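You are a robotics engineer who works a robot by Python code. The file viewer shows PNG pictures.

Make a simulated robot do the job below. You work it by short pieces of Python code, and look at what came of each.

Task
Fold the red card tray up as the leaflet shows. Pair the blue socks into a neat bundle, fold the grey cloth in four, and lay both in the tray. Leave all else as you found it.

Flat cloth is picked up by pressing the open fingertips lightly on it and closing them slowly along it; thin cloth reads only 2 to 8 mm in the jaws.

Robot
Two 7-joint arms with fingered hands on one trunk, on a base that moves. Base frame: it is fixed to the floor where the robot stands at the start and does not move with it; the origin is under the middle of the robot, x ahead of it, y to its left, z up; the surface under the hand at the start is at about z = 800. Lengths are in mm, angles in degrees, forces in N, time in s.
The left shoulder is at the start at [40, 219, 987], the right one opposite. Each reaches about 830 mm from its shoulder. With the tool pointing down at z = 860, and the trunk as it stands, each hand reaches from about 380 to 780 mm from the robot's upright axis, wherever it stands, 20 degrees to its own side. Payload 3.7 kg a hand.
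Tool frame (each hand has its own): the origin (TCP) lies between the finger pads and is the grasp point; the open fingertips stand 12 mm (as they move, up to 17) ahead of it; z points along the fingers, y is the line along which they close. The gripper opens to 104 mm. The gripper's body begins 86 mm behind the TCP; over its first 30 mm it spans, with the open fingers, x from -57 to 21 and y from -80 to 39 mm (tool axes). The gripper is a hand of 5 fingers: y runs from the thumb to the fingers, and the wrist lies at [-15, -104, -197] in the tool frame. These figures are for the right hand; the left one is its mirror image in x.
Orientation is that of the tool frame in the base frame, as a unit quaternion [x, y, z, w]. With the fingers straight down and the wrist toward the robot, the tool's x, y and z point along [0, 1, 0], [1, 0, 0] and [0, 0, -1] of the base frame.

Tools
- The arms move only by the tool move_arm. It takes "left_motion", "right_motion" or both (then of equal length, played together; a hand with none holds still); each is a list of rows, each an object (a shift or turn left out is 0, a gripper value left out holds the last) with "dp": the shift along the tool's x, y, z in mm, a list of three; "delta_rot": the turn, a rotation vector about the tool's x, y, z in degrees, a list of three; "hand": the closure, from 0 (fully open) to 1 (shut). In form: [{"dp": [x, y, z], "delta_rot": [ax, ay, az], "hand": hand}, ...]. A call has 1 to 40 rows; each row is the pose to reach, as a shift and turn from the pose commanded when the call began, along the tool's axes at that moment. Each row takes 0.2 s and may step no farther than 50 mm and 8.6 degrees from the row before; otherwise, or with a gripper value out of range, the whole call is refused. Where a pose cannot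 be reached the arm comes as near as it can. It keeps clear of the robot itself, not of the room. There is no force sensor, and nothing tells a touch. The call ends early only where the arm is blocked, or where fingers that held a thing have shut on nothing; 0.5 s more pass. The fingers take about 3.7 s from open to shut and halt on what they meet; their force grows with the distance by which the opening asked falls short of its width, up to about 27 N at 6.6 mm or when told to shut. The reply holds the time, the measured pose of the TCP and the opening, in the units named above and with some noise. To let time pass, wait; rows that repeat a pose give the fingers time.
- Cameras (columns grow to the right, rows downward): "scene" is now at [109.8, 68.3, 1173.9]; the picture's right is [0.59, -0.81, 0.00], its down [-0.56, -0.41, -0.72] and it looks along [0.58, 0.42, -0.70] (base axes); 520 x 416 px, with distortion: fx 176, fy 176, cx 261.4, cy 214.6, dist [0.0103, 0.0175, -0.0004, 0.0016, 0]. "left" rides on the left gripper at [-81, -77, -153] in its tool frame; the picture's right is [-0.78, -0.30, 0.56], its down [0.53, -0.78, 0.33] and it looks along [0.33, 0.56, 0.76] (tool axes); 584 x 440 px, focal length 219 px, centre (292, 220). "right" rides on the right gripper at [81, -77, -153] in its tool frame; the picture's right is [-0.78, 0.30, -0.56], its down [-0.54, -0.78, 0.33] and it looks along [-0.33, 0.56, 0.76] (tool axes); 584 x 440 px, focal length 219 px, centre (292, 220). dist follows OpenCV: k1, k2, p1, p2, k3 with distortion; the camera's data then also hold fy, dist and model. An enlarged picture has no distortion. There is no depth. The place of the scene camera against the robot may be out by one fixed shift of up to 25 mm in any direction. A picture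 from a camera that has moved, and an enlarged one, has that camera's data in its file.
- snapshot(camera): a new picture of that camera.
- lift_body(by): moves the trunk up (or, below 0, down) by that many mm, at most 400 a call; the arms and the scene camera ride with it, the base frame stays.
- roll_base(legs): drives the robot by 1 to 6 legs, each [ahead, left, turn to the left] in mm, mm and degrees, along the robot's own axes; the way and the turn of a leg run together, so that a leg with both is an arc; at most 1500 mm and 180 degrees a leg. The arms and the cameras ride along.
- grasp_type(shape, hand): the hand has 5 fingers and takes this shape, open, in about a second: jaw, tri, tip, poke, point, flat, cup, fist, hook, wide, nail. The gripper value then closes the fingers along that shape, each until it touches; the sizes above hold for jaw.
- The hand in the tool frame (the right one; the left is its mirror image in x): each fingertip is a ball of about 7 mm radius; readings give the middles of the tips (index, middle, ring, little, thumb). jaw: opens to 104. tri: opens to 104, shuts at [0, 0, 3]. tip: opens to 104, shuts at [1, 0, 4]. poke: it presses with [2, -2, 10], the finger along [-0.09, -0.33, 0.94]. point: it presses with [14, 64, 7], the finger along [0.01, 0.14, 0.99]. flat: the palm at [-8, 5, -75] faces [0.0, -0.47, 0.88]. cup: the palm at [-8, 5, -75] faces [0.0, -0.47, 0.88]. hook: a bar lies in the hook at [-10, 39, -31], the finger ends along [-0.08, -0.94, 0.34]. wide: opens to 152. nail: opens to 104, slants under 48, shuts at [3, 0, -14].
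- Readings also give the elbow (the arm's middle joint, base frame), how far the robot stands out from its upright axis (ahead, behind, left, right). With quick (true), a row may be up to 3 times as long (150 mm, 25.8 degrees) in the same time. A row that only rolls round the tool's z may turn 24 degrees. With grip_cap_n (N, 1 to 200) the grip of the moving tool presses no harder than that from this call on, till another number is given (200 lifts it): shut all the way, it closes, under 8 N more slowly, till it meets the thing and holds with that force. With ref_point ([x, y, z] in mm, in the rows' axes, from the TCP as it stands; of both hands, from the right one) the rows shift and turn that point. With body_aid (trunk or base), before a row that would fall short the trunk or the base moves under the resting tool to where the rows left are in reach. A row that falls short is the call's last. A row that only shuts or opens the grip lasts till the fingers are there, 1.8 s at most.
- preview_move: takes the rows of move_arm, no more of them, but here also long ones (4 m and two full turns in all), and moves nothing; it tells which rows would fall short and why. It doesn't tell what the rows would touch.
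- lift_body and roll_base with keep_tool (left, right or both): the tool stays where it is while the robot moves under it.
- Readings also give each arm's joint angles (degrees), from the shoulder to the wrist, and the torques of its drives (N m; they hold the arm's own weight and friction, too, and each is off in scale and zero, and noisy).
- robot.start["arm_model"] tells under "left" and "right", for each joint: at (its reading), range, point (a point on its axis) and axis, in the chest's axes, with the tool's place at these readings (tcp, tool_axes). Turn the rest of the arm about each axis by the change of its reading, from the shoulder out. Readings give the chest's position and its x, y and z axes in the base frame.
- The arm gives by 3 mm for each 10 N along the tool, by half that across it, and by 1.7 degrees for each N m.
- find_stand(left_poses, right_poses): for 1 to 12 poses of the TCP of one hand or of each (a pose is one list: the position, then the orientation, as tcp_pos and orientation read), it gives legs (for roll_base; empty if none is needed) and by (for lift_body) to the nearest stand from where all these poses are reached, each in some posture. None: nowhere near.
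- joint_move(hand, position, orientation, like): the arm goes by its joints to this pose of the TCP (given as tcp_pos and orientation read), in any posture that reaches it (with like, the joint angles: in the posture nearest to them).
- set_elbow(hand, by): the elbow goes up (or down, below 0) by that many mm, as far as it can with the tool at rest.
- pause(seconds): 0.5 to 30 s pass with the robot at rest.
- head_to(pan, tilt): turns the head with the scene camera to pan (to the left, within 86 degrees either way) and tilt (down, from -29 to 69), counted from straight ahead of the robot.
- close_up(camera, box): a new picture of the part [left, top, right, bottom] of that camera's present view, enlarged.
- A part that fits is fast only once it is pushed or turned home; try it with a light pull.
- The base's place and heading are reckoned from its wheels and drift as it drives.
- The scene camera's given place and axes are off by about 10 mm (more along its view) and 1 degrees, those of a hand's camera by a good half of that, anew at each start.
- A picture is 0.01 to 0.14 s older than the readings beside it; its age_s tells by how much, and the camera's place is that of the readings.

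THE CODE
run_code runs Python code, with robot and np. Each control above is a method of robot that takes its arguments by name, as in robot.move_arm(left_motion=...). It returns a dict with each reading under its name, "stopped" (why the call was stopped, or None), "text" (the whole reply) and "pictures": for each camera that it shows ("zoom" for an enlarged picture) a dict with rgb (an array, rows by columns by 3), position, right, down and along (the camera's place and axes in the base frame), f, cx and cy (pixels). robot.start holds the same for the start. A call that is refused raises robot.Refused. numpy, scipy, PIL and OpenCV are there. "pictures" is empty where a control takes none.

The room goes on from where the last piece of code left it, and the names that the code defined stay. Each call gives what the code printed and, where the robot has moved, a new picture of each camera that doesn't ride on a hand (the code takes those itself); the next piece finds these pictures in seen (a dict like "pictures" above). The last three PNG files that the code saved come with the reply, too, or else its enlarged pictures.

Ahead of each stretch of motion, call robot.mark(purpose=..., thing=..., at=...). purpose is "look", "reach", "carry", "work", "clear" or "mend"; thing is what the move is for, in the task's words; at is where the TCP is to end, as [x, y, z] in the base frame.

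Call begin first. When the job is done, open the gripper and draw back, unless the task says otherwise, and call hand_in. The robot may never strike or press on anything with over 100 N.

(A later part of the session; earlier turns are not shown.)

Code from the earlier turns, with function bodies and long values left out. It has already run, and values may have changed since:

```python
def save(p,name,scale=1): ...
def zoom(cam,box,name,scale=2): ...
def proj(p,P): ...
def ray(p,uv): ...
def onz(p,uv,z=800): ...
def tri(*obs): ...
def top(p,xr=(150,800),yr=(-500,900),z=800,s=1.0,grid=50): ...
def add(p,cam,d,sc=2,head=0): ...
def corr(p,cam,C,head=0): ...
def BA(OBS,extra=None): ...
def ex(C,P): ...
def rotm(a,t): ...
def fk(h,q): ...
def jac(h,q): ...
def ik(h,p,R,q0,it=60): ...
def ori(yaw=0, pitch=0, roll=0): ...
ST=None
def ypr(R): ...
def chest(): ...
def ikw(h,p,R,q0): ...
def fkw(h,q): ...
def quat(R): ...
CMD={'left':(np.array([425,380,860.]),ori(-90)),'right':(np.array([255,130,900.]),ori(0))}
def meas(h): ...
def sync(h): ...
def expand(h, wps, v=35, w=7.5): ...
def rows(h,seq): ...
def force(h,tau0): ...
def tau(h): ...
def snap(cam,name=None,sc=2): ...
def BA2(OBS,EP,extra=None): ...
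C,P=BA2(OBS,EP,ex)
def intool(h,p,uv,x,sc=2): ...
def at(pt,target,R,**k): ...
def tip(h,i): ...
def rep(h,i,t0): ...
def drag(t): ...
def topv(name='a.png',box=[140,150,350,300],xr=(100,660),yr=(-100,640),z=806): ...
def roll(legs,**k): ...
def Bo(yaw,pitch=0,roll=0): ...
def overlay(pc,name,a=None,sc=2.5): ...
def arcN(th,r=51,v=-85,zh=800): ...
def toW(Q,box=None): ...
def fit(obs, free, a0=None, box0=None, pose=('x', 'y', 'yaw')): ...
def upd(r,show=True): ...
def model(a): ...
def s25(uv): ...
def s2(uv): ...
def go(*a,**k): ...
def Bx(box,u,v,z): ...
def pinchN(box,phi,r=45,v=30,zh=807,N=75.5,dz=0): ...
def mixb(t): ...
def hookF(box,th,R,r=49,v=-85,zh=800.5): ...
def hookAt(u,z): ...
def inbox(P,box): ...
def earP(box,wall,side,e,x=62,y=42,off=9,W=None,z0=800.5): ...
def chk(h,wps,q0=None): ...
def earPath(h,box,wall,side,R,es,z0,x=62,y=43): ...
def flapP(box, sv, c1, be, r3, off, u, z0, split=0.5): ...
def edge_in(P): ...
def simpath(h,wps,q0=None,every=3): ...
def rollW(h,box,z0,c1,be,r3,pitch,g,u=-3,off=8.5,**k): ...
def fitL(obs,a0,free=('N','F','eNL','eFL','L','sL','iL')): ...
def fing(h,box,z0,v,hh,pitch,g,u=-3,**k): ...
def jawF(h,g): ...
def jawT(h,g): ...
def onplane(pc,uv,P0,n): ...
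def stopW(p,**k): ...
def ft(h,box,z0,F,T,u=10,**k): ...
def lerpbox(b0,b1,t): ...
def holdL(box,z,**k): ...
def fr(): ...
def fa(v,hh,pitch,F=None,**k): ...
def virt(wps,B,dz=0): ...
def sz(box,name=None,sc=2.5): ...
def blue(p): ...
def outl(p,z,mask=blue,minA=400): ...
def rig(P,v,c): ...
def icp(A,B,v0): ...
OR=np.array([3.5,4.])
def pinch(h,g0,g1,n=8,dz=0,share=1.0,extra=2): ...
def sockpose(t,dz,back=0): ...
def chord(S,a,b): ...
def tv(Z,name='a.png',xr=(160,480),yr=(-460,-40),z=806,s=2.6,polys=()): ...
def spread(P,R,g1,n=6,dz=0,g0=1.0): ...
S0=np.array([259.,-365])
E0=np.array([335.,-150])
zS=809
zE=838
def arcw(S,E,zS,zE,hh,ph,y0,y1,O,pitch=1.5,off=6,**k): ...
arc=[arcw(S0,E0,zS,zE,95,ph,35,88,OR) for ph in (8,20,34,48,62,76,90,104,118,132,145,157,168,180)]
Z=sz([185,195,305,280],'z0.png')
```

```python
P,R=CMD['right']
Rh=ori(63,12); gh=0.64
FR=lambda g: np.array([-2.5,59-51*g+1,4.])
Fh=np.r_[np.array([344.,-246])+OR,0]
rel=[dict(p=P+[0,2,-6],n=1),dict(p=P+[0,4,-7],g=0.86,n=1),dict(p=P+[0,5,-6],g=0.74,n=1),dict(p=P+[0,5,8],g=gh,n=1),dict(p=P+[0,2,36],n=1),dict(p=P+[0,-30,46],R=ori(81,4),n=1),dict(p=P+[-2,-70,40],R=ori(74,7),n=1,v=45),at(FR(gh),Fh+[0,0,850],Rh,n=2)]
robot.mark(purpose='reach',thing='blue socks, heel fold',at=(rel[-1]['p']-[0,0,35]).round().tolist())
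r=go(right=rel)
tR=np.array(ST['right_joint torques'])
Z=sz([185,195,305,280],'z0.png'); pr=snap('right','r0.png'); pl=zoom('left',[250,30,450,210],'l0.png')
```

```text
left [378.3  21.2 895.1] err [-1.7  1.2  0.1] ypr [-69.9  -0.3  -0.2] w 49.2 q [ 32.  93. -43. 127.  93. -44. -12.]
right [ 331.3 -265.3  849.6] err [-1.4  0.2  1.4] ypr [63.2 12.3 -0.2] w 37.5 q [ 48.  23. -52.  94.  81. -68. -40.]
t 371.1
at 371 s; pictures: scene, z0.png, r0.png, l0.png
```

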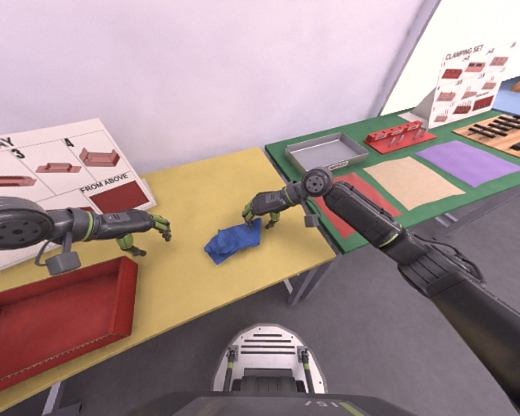

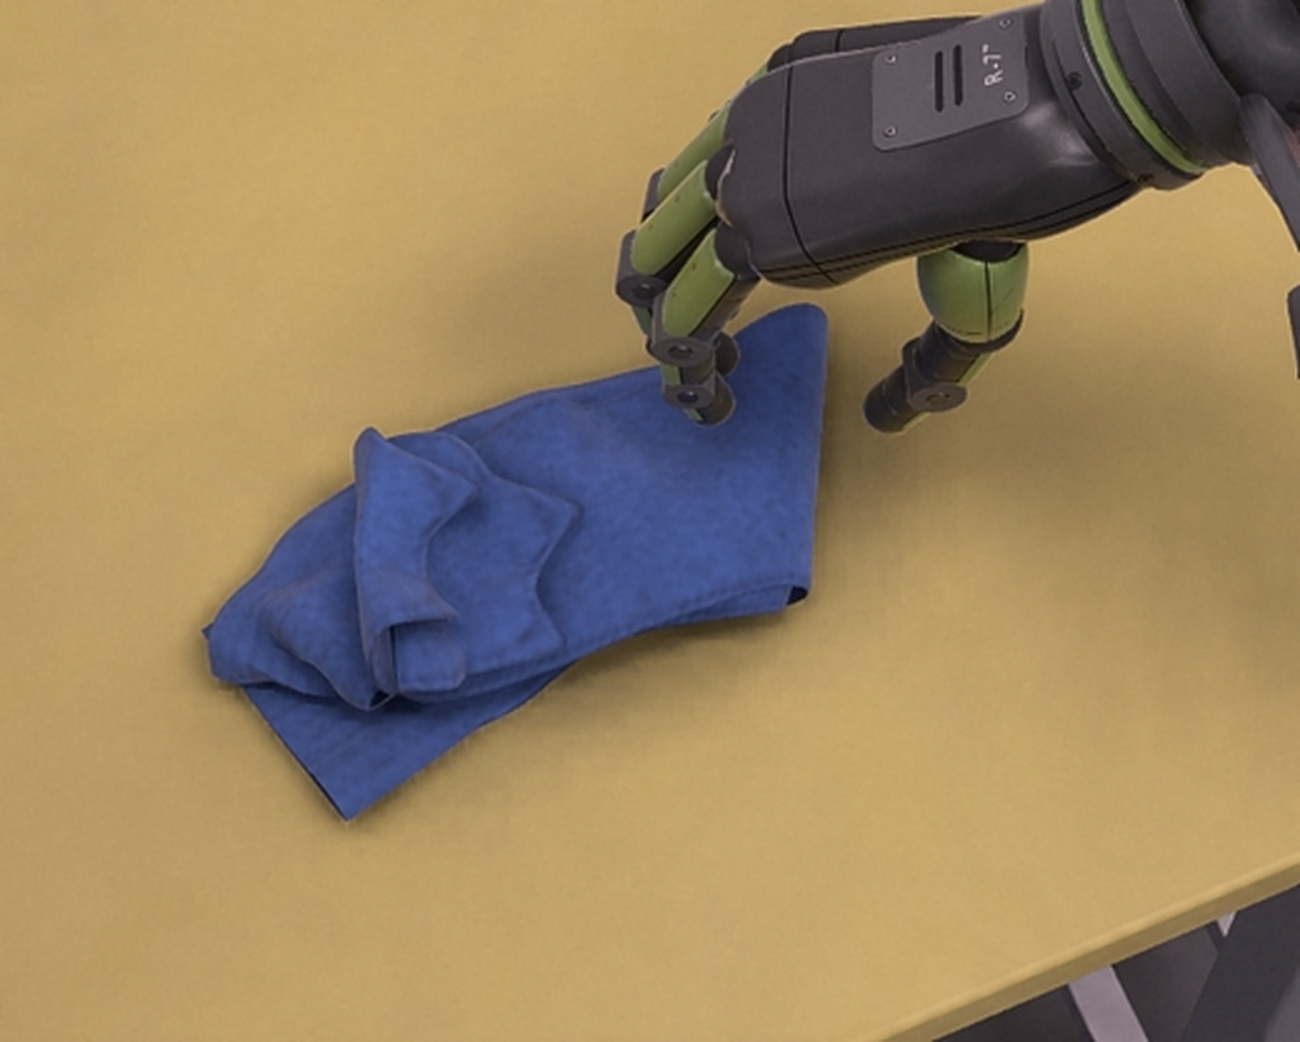

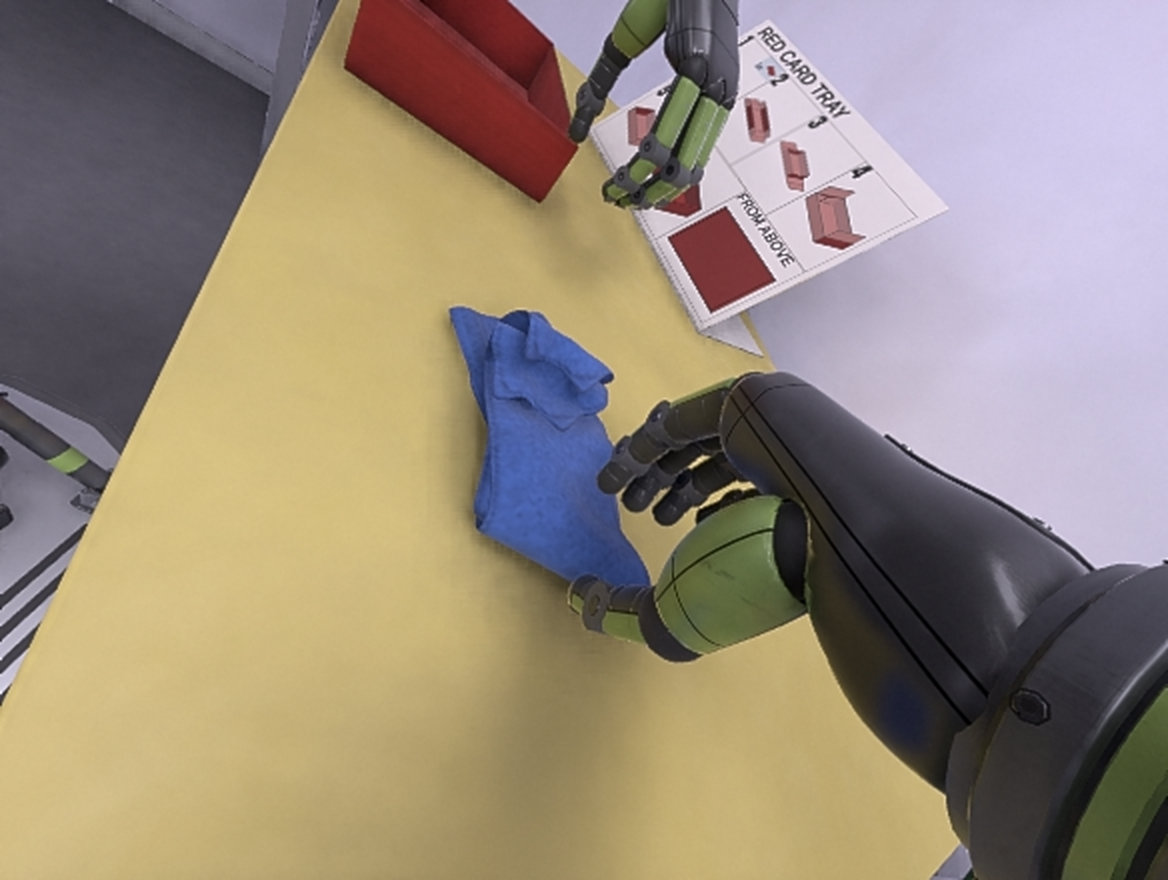

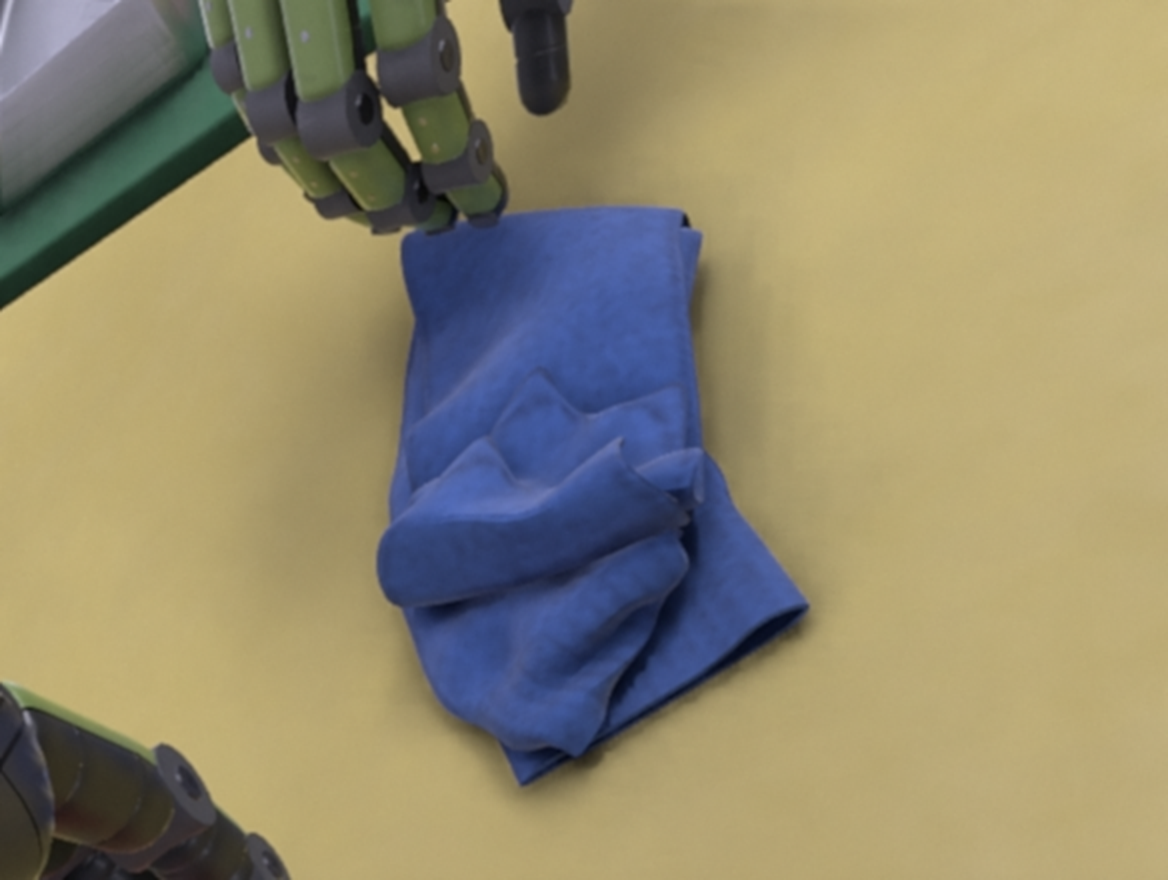

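```python
Zs=Z; plc=corr(pl,'left',C); prc=corr(pr,'right',C)
def t3(*o):
    A=np.zeros((3,3)); b=np.zeros(3)
    for p,uv,sc in o:
        u=(np.array(uv)+0.5)/sc-0.5; d=onz(p,u,0)-np.array(p['position']); d/=np.linalg.norm(d); M=np.eye(3)-np.outer(d,d); A+=M; b+=M@np.array(p['position'])
    return np.linalg.solve(A,b).round(0)
print('upper near tip',t3((Zs,(458,615),2.5),(plc,(620,438),2)),'upper far tip',t3((Zs,(478,487),2.5),(plc,(487,438),2)))
print('lower far tip',t3((Zs,(578,512),2.5),(plc,(540,368),2)),'lower near tip',t3((Zs,(562,645),2.5),(plc,(680,388),2)))
print('heel near',t3((Zs,(806,588),2.5),(plc,(684,213),2),(prc,(478,527),2)),'cuff near',t3((Zs,(347,820),2.5),(plc,(808,604),2),(prc,(451,309),2)))
dn=[at(FR(gh),Fh+[0,0,828],ori(63,11),n=1),at(FR(gh),Fh+[0,0,816],ori(63,10),n=1),at(FR(gh),Fh+[0,0,812],ori(63,10),n=1)]
cl=[at(FR(min(g,0.93)),Fh+[0,0,812],ori(63,pt),g=g,n=1) for g,pt in ((0.69,11),(0.74,12),(0.79,14),(0.84,16),(0.89,18),(0.94,20),(1,21),(1,21))]
r=go(right=dn+cl)
rep('right',4,tR)
Z=sz([185,195,305,280],'z0.png'); pr=zoom('right',[184,140,384,340],'r0.png'); pl=zoom('left',[250,30,450,210],'l0.png')
```

```text
upper near tip [ 318. -161.  833.] upper far tip [ 352. -180.  836.]
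lower far tip [ 336. -204.  829.] lower near tip [ 303. -184.  818.]
heel near [ 291. -254.  814.] cuff near [ 287. -111.  809.]
left [378.   21.3 895.1] err [-2.   1.3  0.1] ypr [-69.9  -0.3  -0.2] w 49.2 q [ 32.  93. -43. 127.  93. -44. -12.]
right [ 337.9 -252.5  813. ] err [-1.4  0.1  1.8] ypr [63.2 21.  -0.1] w 10.2 q [ 40.  22. -49.  89.  86. -61. -52.]
t 373.7
e [-1.4  0.1  1.8] F [1.5 0.5 0.7] tip [ 335.  -252.2  813.6] [ 4.6 16.2  3.6  2.7 -0.7 -0.9] ypr [63.2 21.  -0.1]
at 374 s; pictures: scene, z0.png, r0.png, l0.png
```

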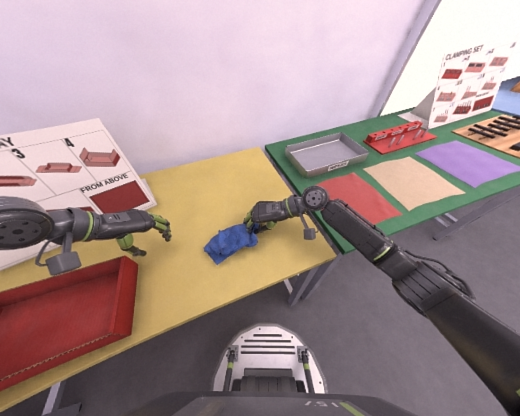

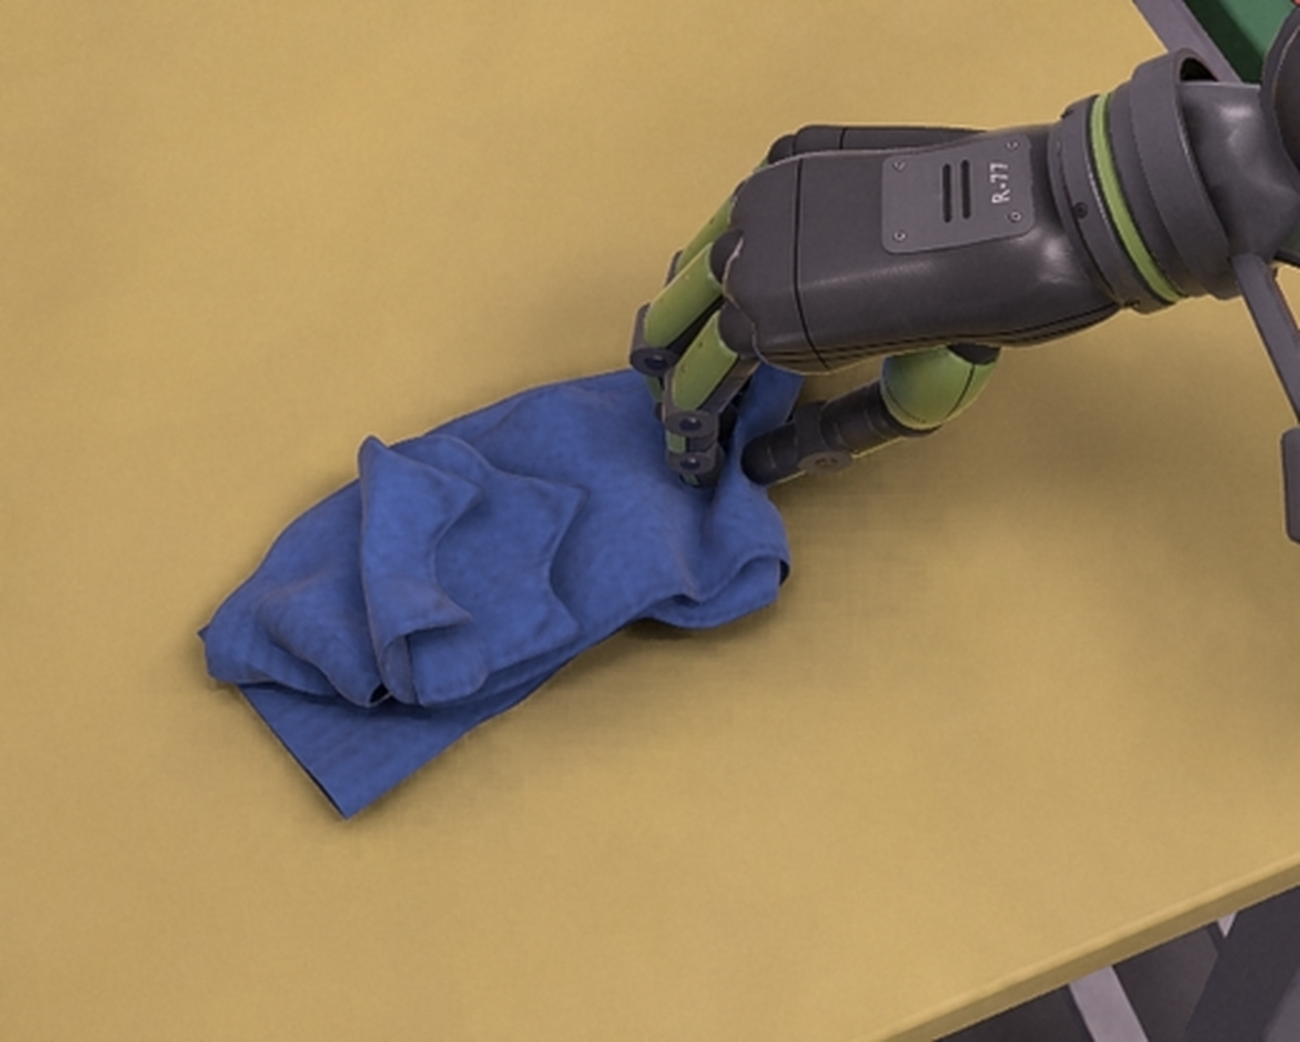

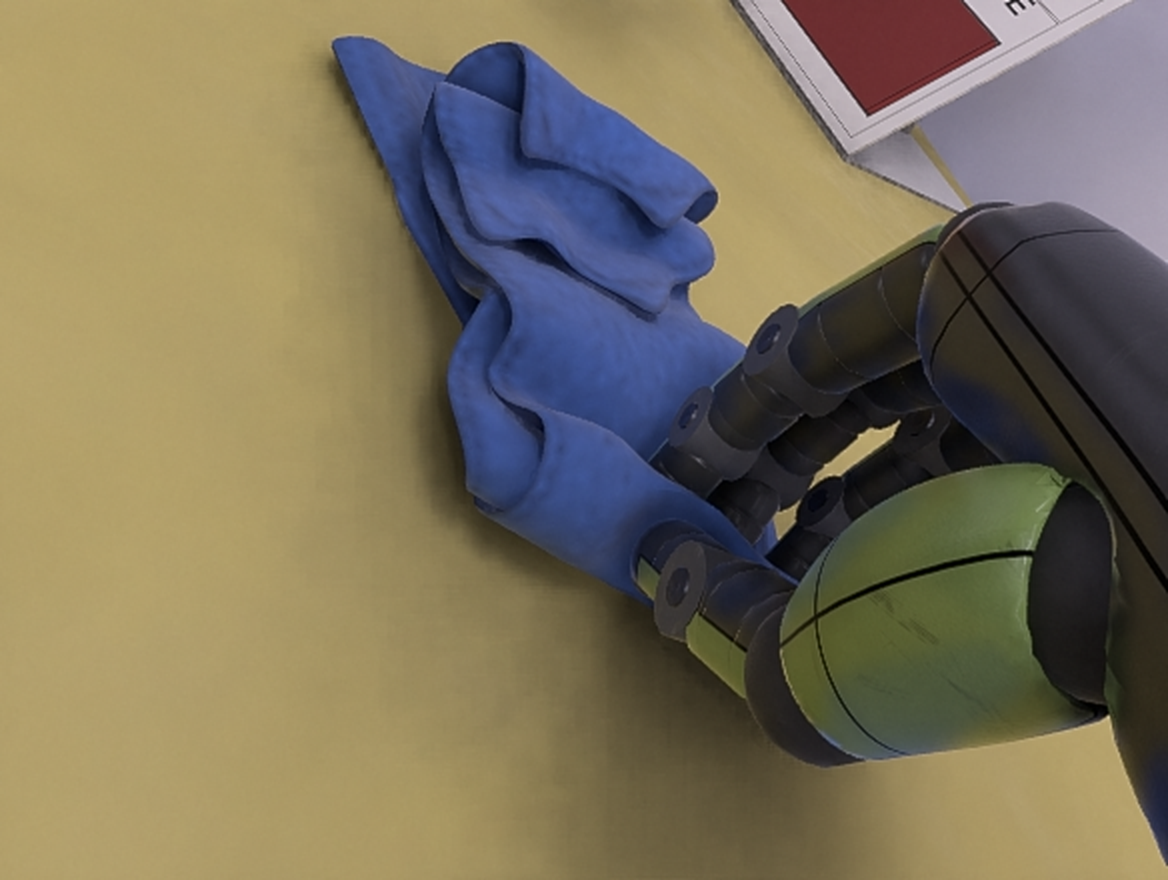

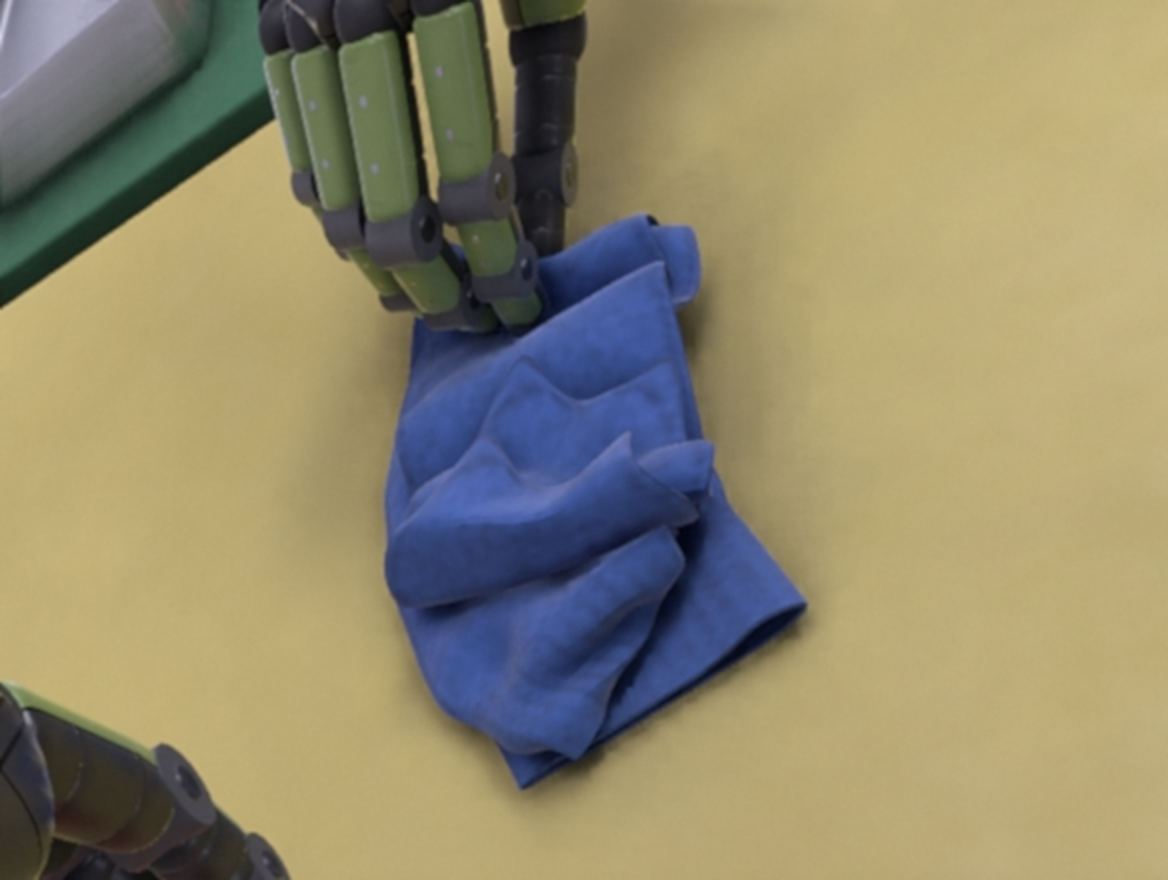

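```python
G=np.array([2.,7,1.])
pts=[(342,-243,829,64,20),(341,-234,846,67,16),(340,-218,862,71,11),(338,-197,872,76,5),(336,-174,872,81,-1),(334,-152,864,86,-6),(332,-137,853,89,-10),(331,-130,843,91,-12)]
arc=[at(G,[x+0,y+4,z],ori(yw,pt),n=1) for x,y,z,yw,pt in pts]
simpath('right',arc,every=2)
robot.mark(purpose='work',thing='blue socks, second fold',at=arc[-1]['p'].round().tolist())
r=go(right=arc)
rep('right',4,tR)
Z=sz([185,200,285,280],'z0.png'); pr=zoom('right',[184,160,384,380],'r0.png'); pl=zoom('left',[250,30,450,210],'l0.png')
```

```text
0 [ 341. -246.  828.] [ 43.  21. -50.  89.  86. -62. -49.] elbow [   7. -490.  924.] err 0.0
2 [ 340. -221.  862.] [ 52.  16. -55.  89.  83. -71. -42.] elbow [  53. -482.  957.] err 0.0
4 [ 338. -200.  872.] [ 57.  11. -58.  87.  82. -77. -40.] elbow [  82. -466.  976.] err 0.0
6 [ 337. -177.  873.] [ 61.   6. -62.  83.  80. -80. -40.] elbow [ 106. -443.  992.] err 0.0
8 [ 334. -140.  855.] [ 64.  -3. -69.  77.  77. -84. -43.] elbow [ 134. -400. 1008.] err 0.0
9 [ 333. -133.  845.] [ 65.  -5. -71.  75.  77. -84. -44.] elbow [ 137. -389. 1008.] err 0.0
left [378.2  21.1 895.1] err [-1.8  1.1  0.1] ypr [-70.   -0.3  -0.2] w 49.2 q [ 32.  93. -43. 127.  92. -44. -11.]
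right [ 332.1 -132.7  847. ] err [-1.  -0.1  1.6] ypr [ 91.1 -11.9  -0.5] w 6.6 q [ 67.  -4. -74.  76.  80. -81. -43.]
t 376.3
e [-1.  -0.1  1.6] F [-0.1 -0.4 -0.3] tip [ 328.6 -133.6  847.8] [ 0.4 15.   3.9  3.5 -1.  -0.6] ypr [ 91.1 -11.9  -0.5]
at 377 s; pictures: scene, z0.png, r0.png, l0.png
```

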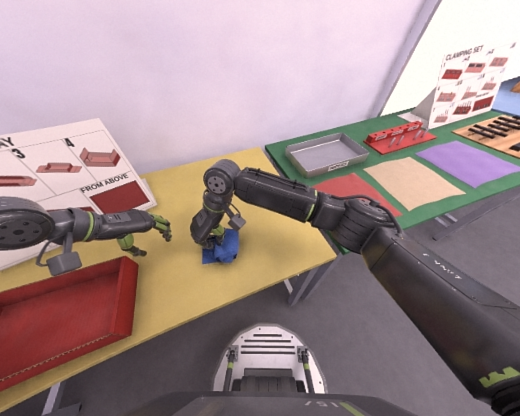

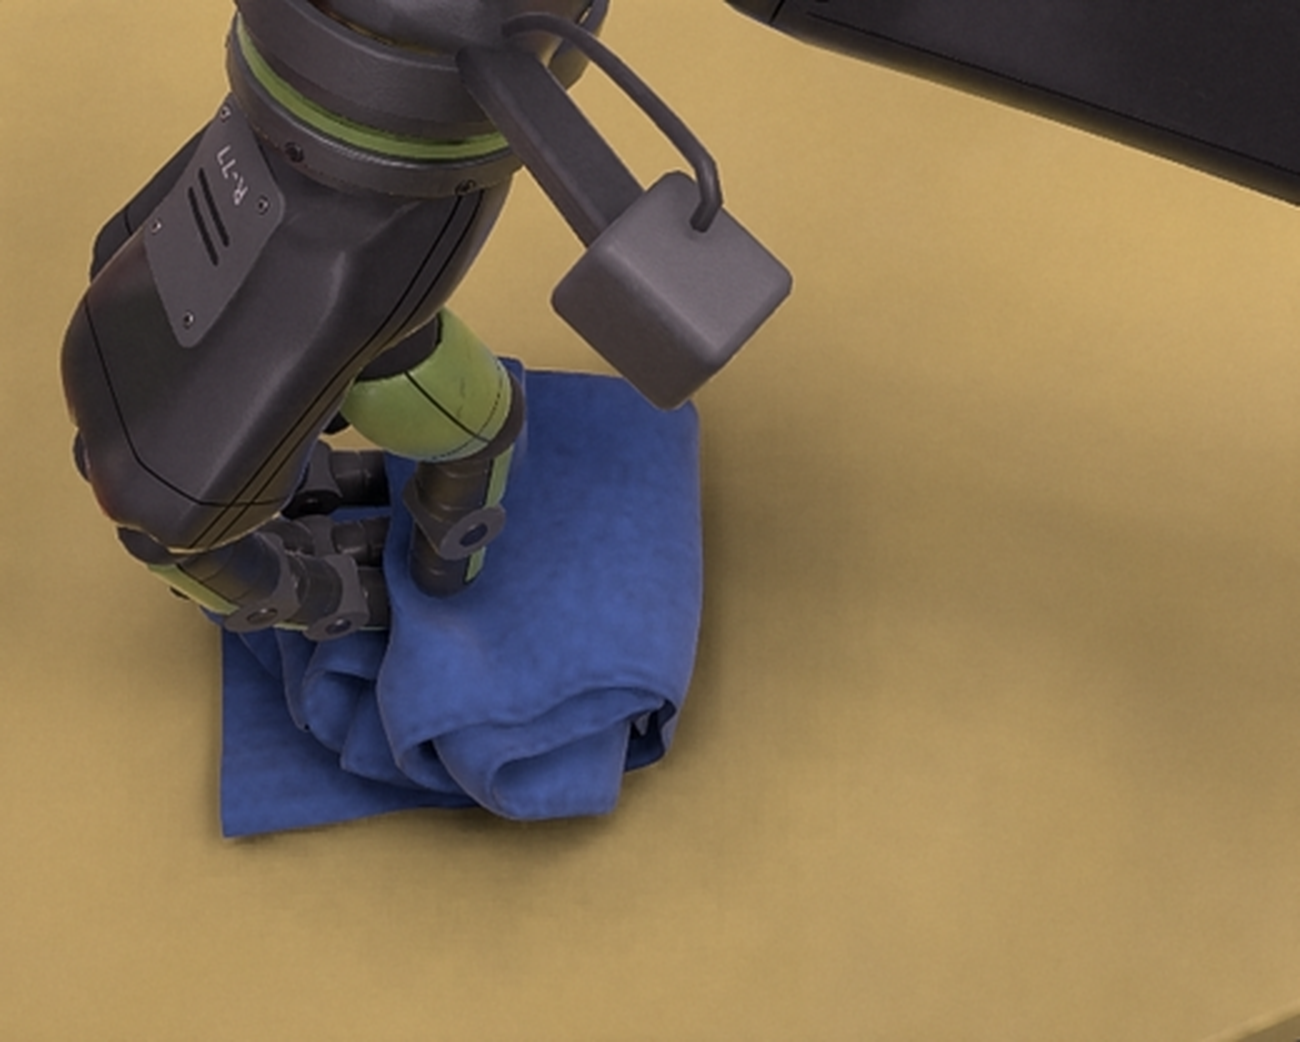

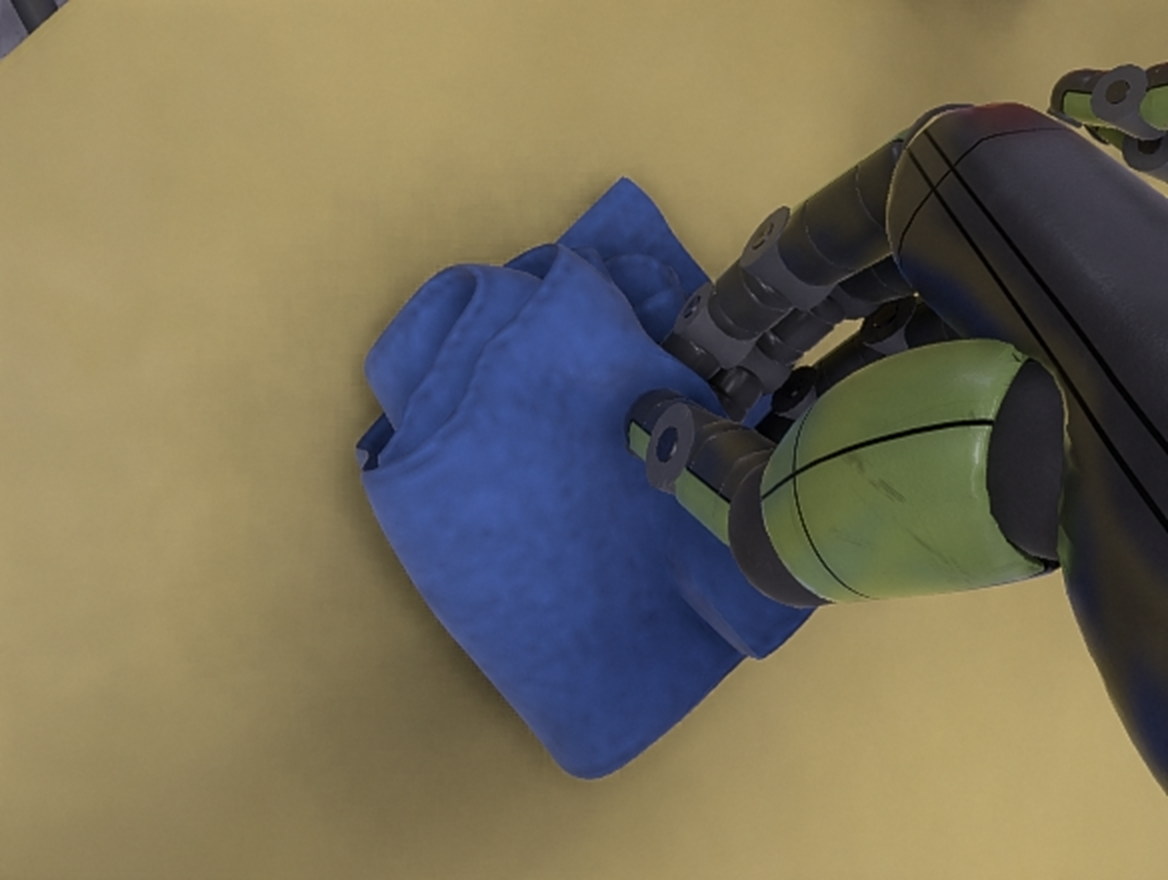

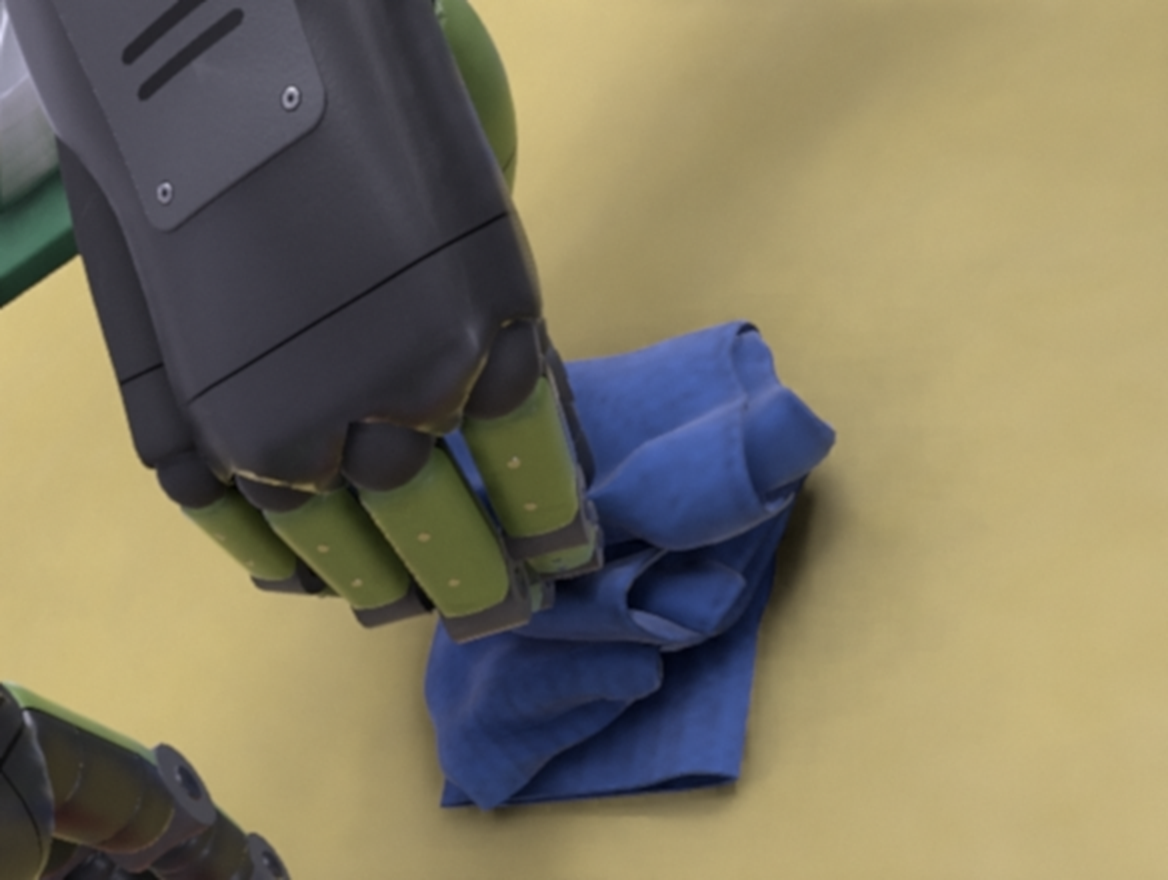

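```python
plc=corr(pl,'left',C); prc=corr(pr,'right',C)
print('cuff near',t3((Z,(224,836),2.5),(plc,(739,778),2),(prc,(624,177),2)), 'cuff far',onz(plc,np.array([442,806])/2,810).round(0))
print('heel near lobe',t3((Z,(515,818),2.5),(plc,(833,436),2)),'bend near',t3((Z,(676,700),2.5),(plc,(742,323),2),(prc,(364,468),2)))
tv(Z,xr=(240,440),yr=(-260,-40),z=812,s=4.5)
```

```text
cuff near [311. -70. 810.] cuff far [386. -87. 810.]
heel near lobe [ 273. -135.  830.] bend near [ 283. -174.  836.]
at 377 s; pictures: a.png
```

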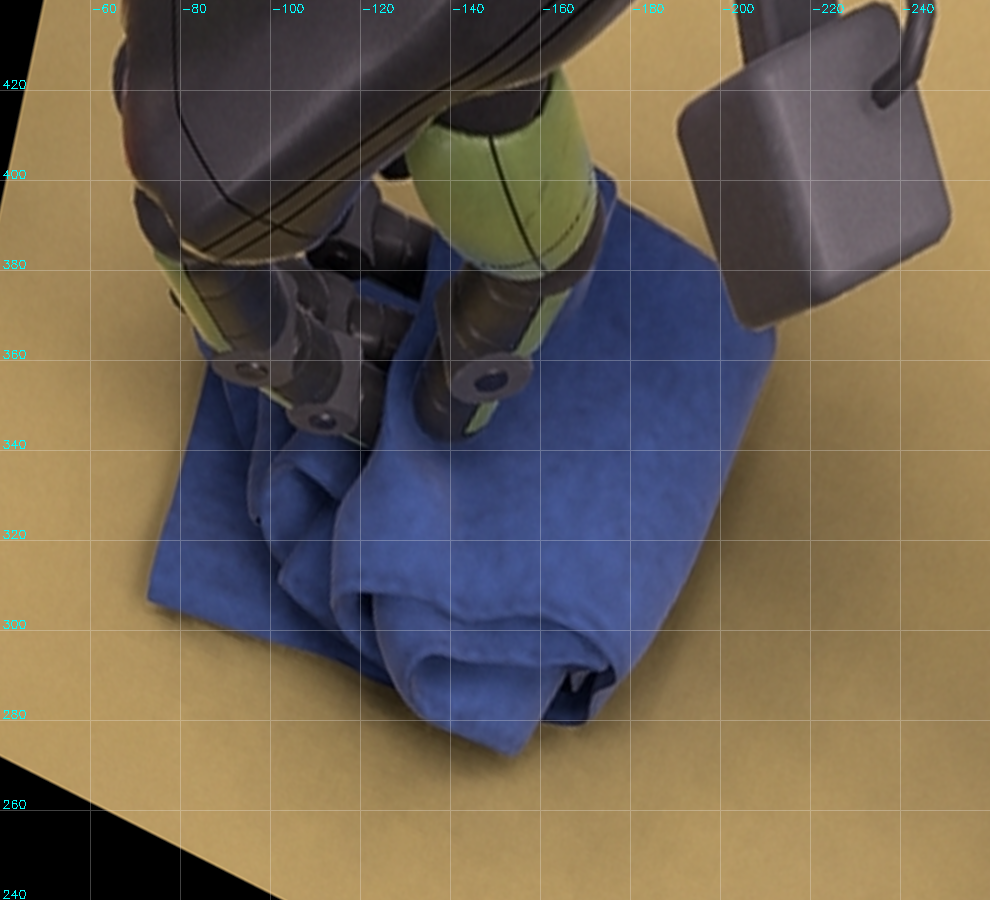

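```python
P,R=CMD['right']; R2=ori(86,-14)
rel=[dict(p=P+[2,5,-6],R=R2,n=1),dict(p=P+[3,8,-11],n=1),dict(p=P+[3,14,-12],g=0.84,n=1),dict(p=P+[4,20,-12],g=0.72,n=1),dict(p=P+[4,24,-9],g=0.66,n=1),dict(p=P+[4,26,8],n=1),dict(p=P+[2,20,45],R=ori(82,-8),n=1,v=45),dict(p=[300,-170,925],R=ori(68,0),g=0.4,n=3)]
robot.mark(purpose='clear',thing='blue socks',at=[300,-170,925])
r=go(right=rel)
Z=sz([185,200,285,280],'z0.png'); pr=snap('right','r0.png'); pl=zoom('left',[250,30,450,210],'l0.png')
```

```text
left [377.9  20.9 895.2] err [-2.1  0.9  0.2] ypr [-69.9  -0.3  -0.2] w 49.2 q [ 32.  93. -43. 127.  93. -44. -12.]
right [ 298.3 -169.5  925.9] err [-1.7  0.5  0.9] ypr [68.1  0.1  0. ] w 60.9 q [ 80.  17. -81. 102.  89. -62. -12.]
t 379.2
at 379 s; pictures: scene, z0.png, r0.png, l0.png
```

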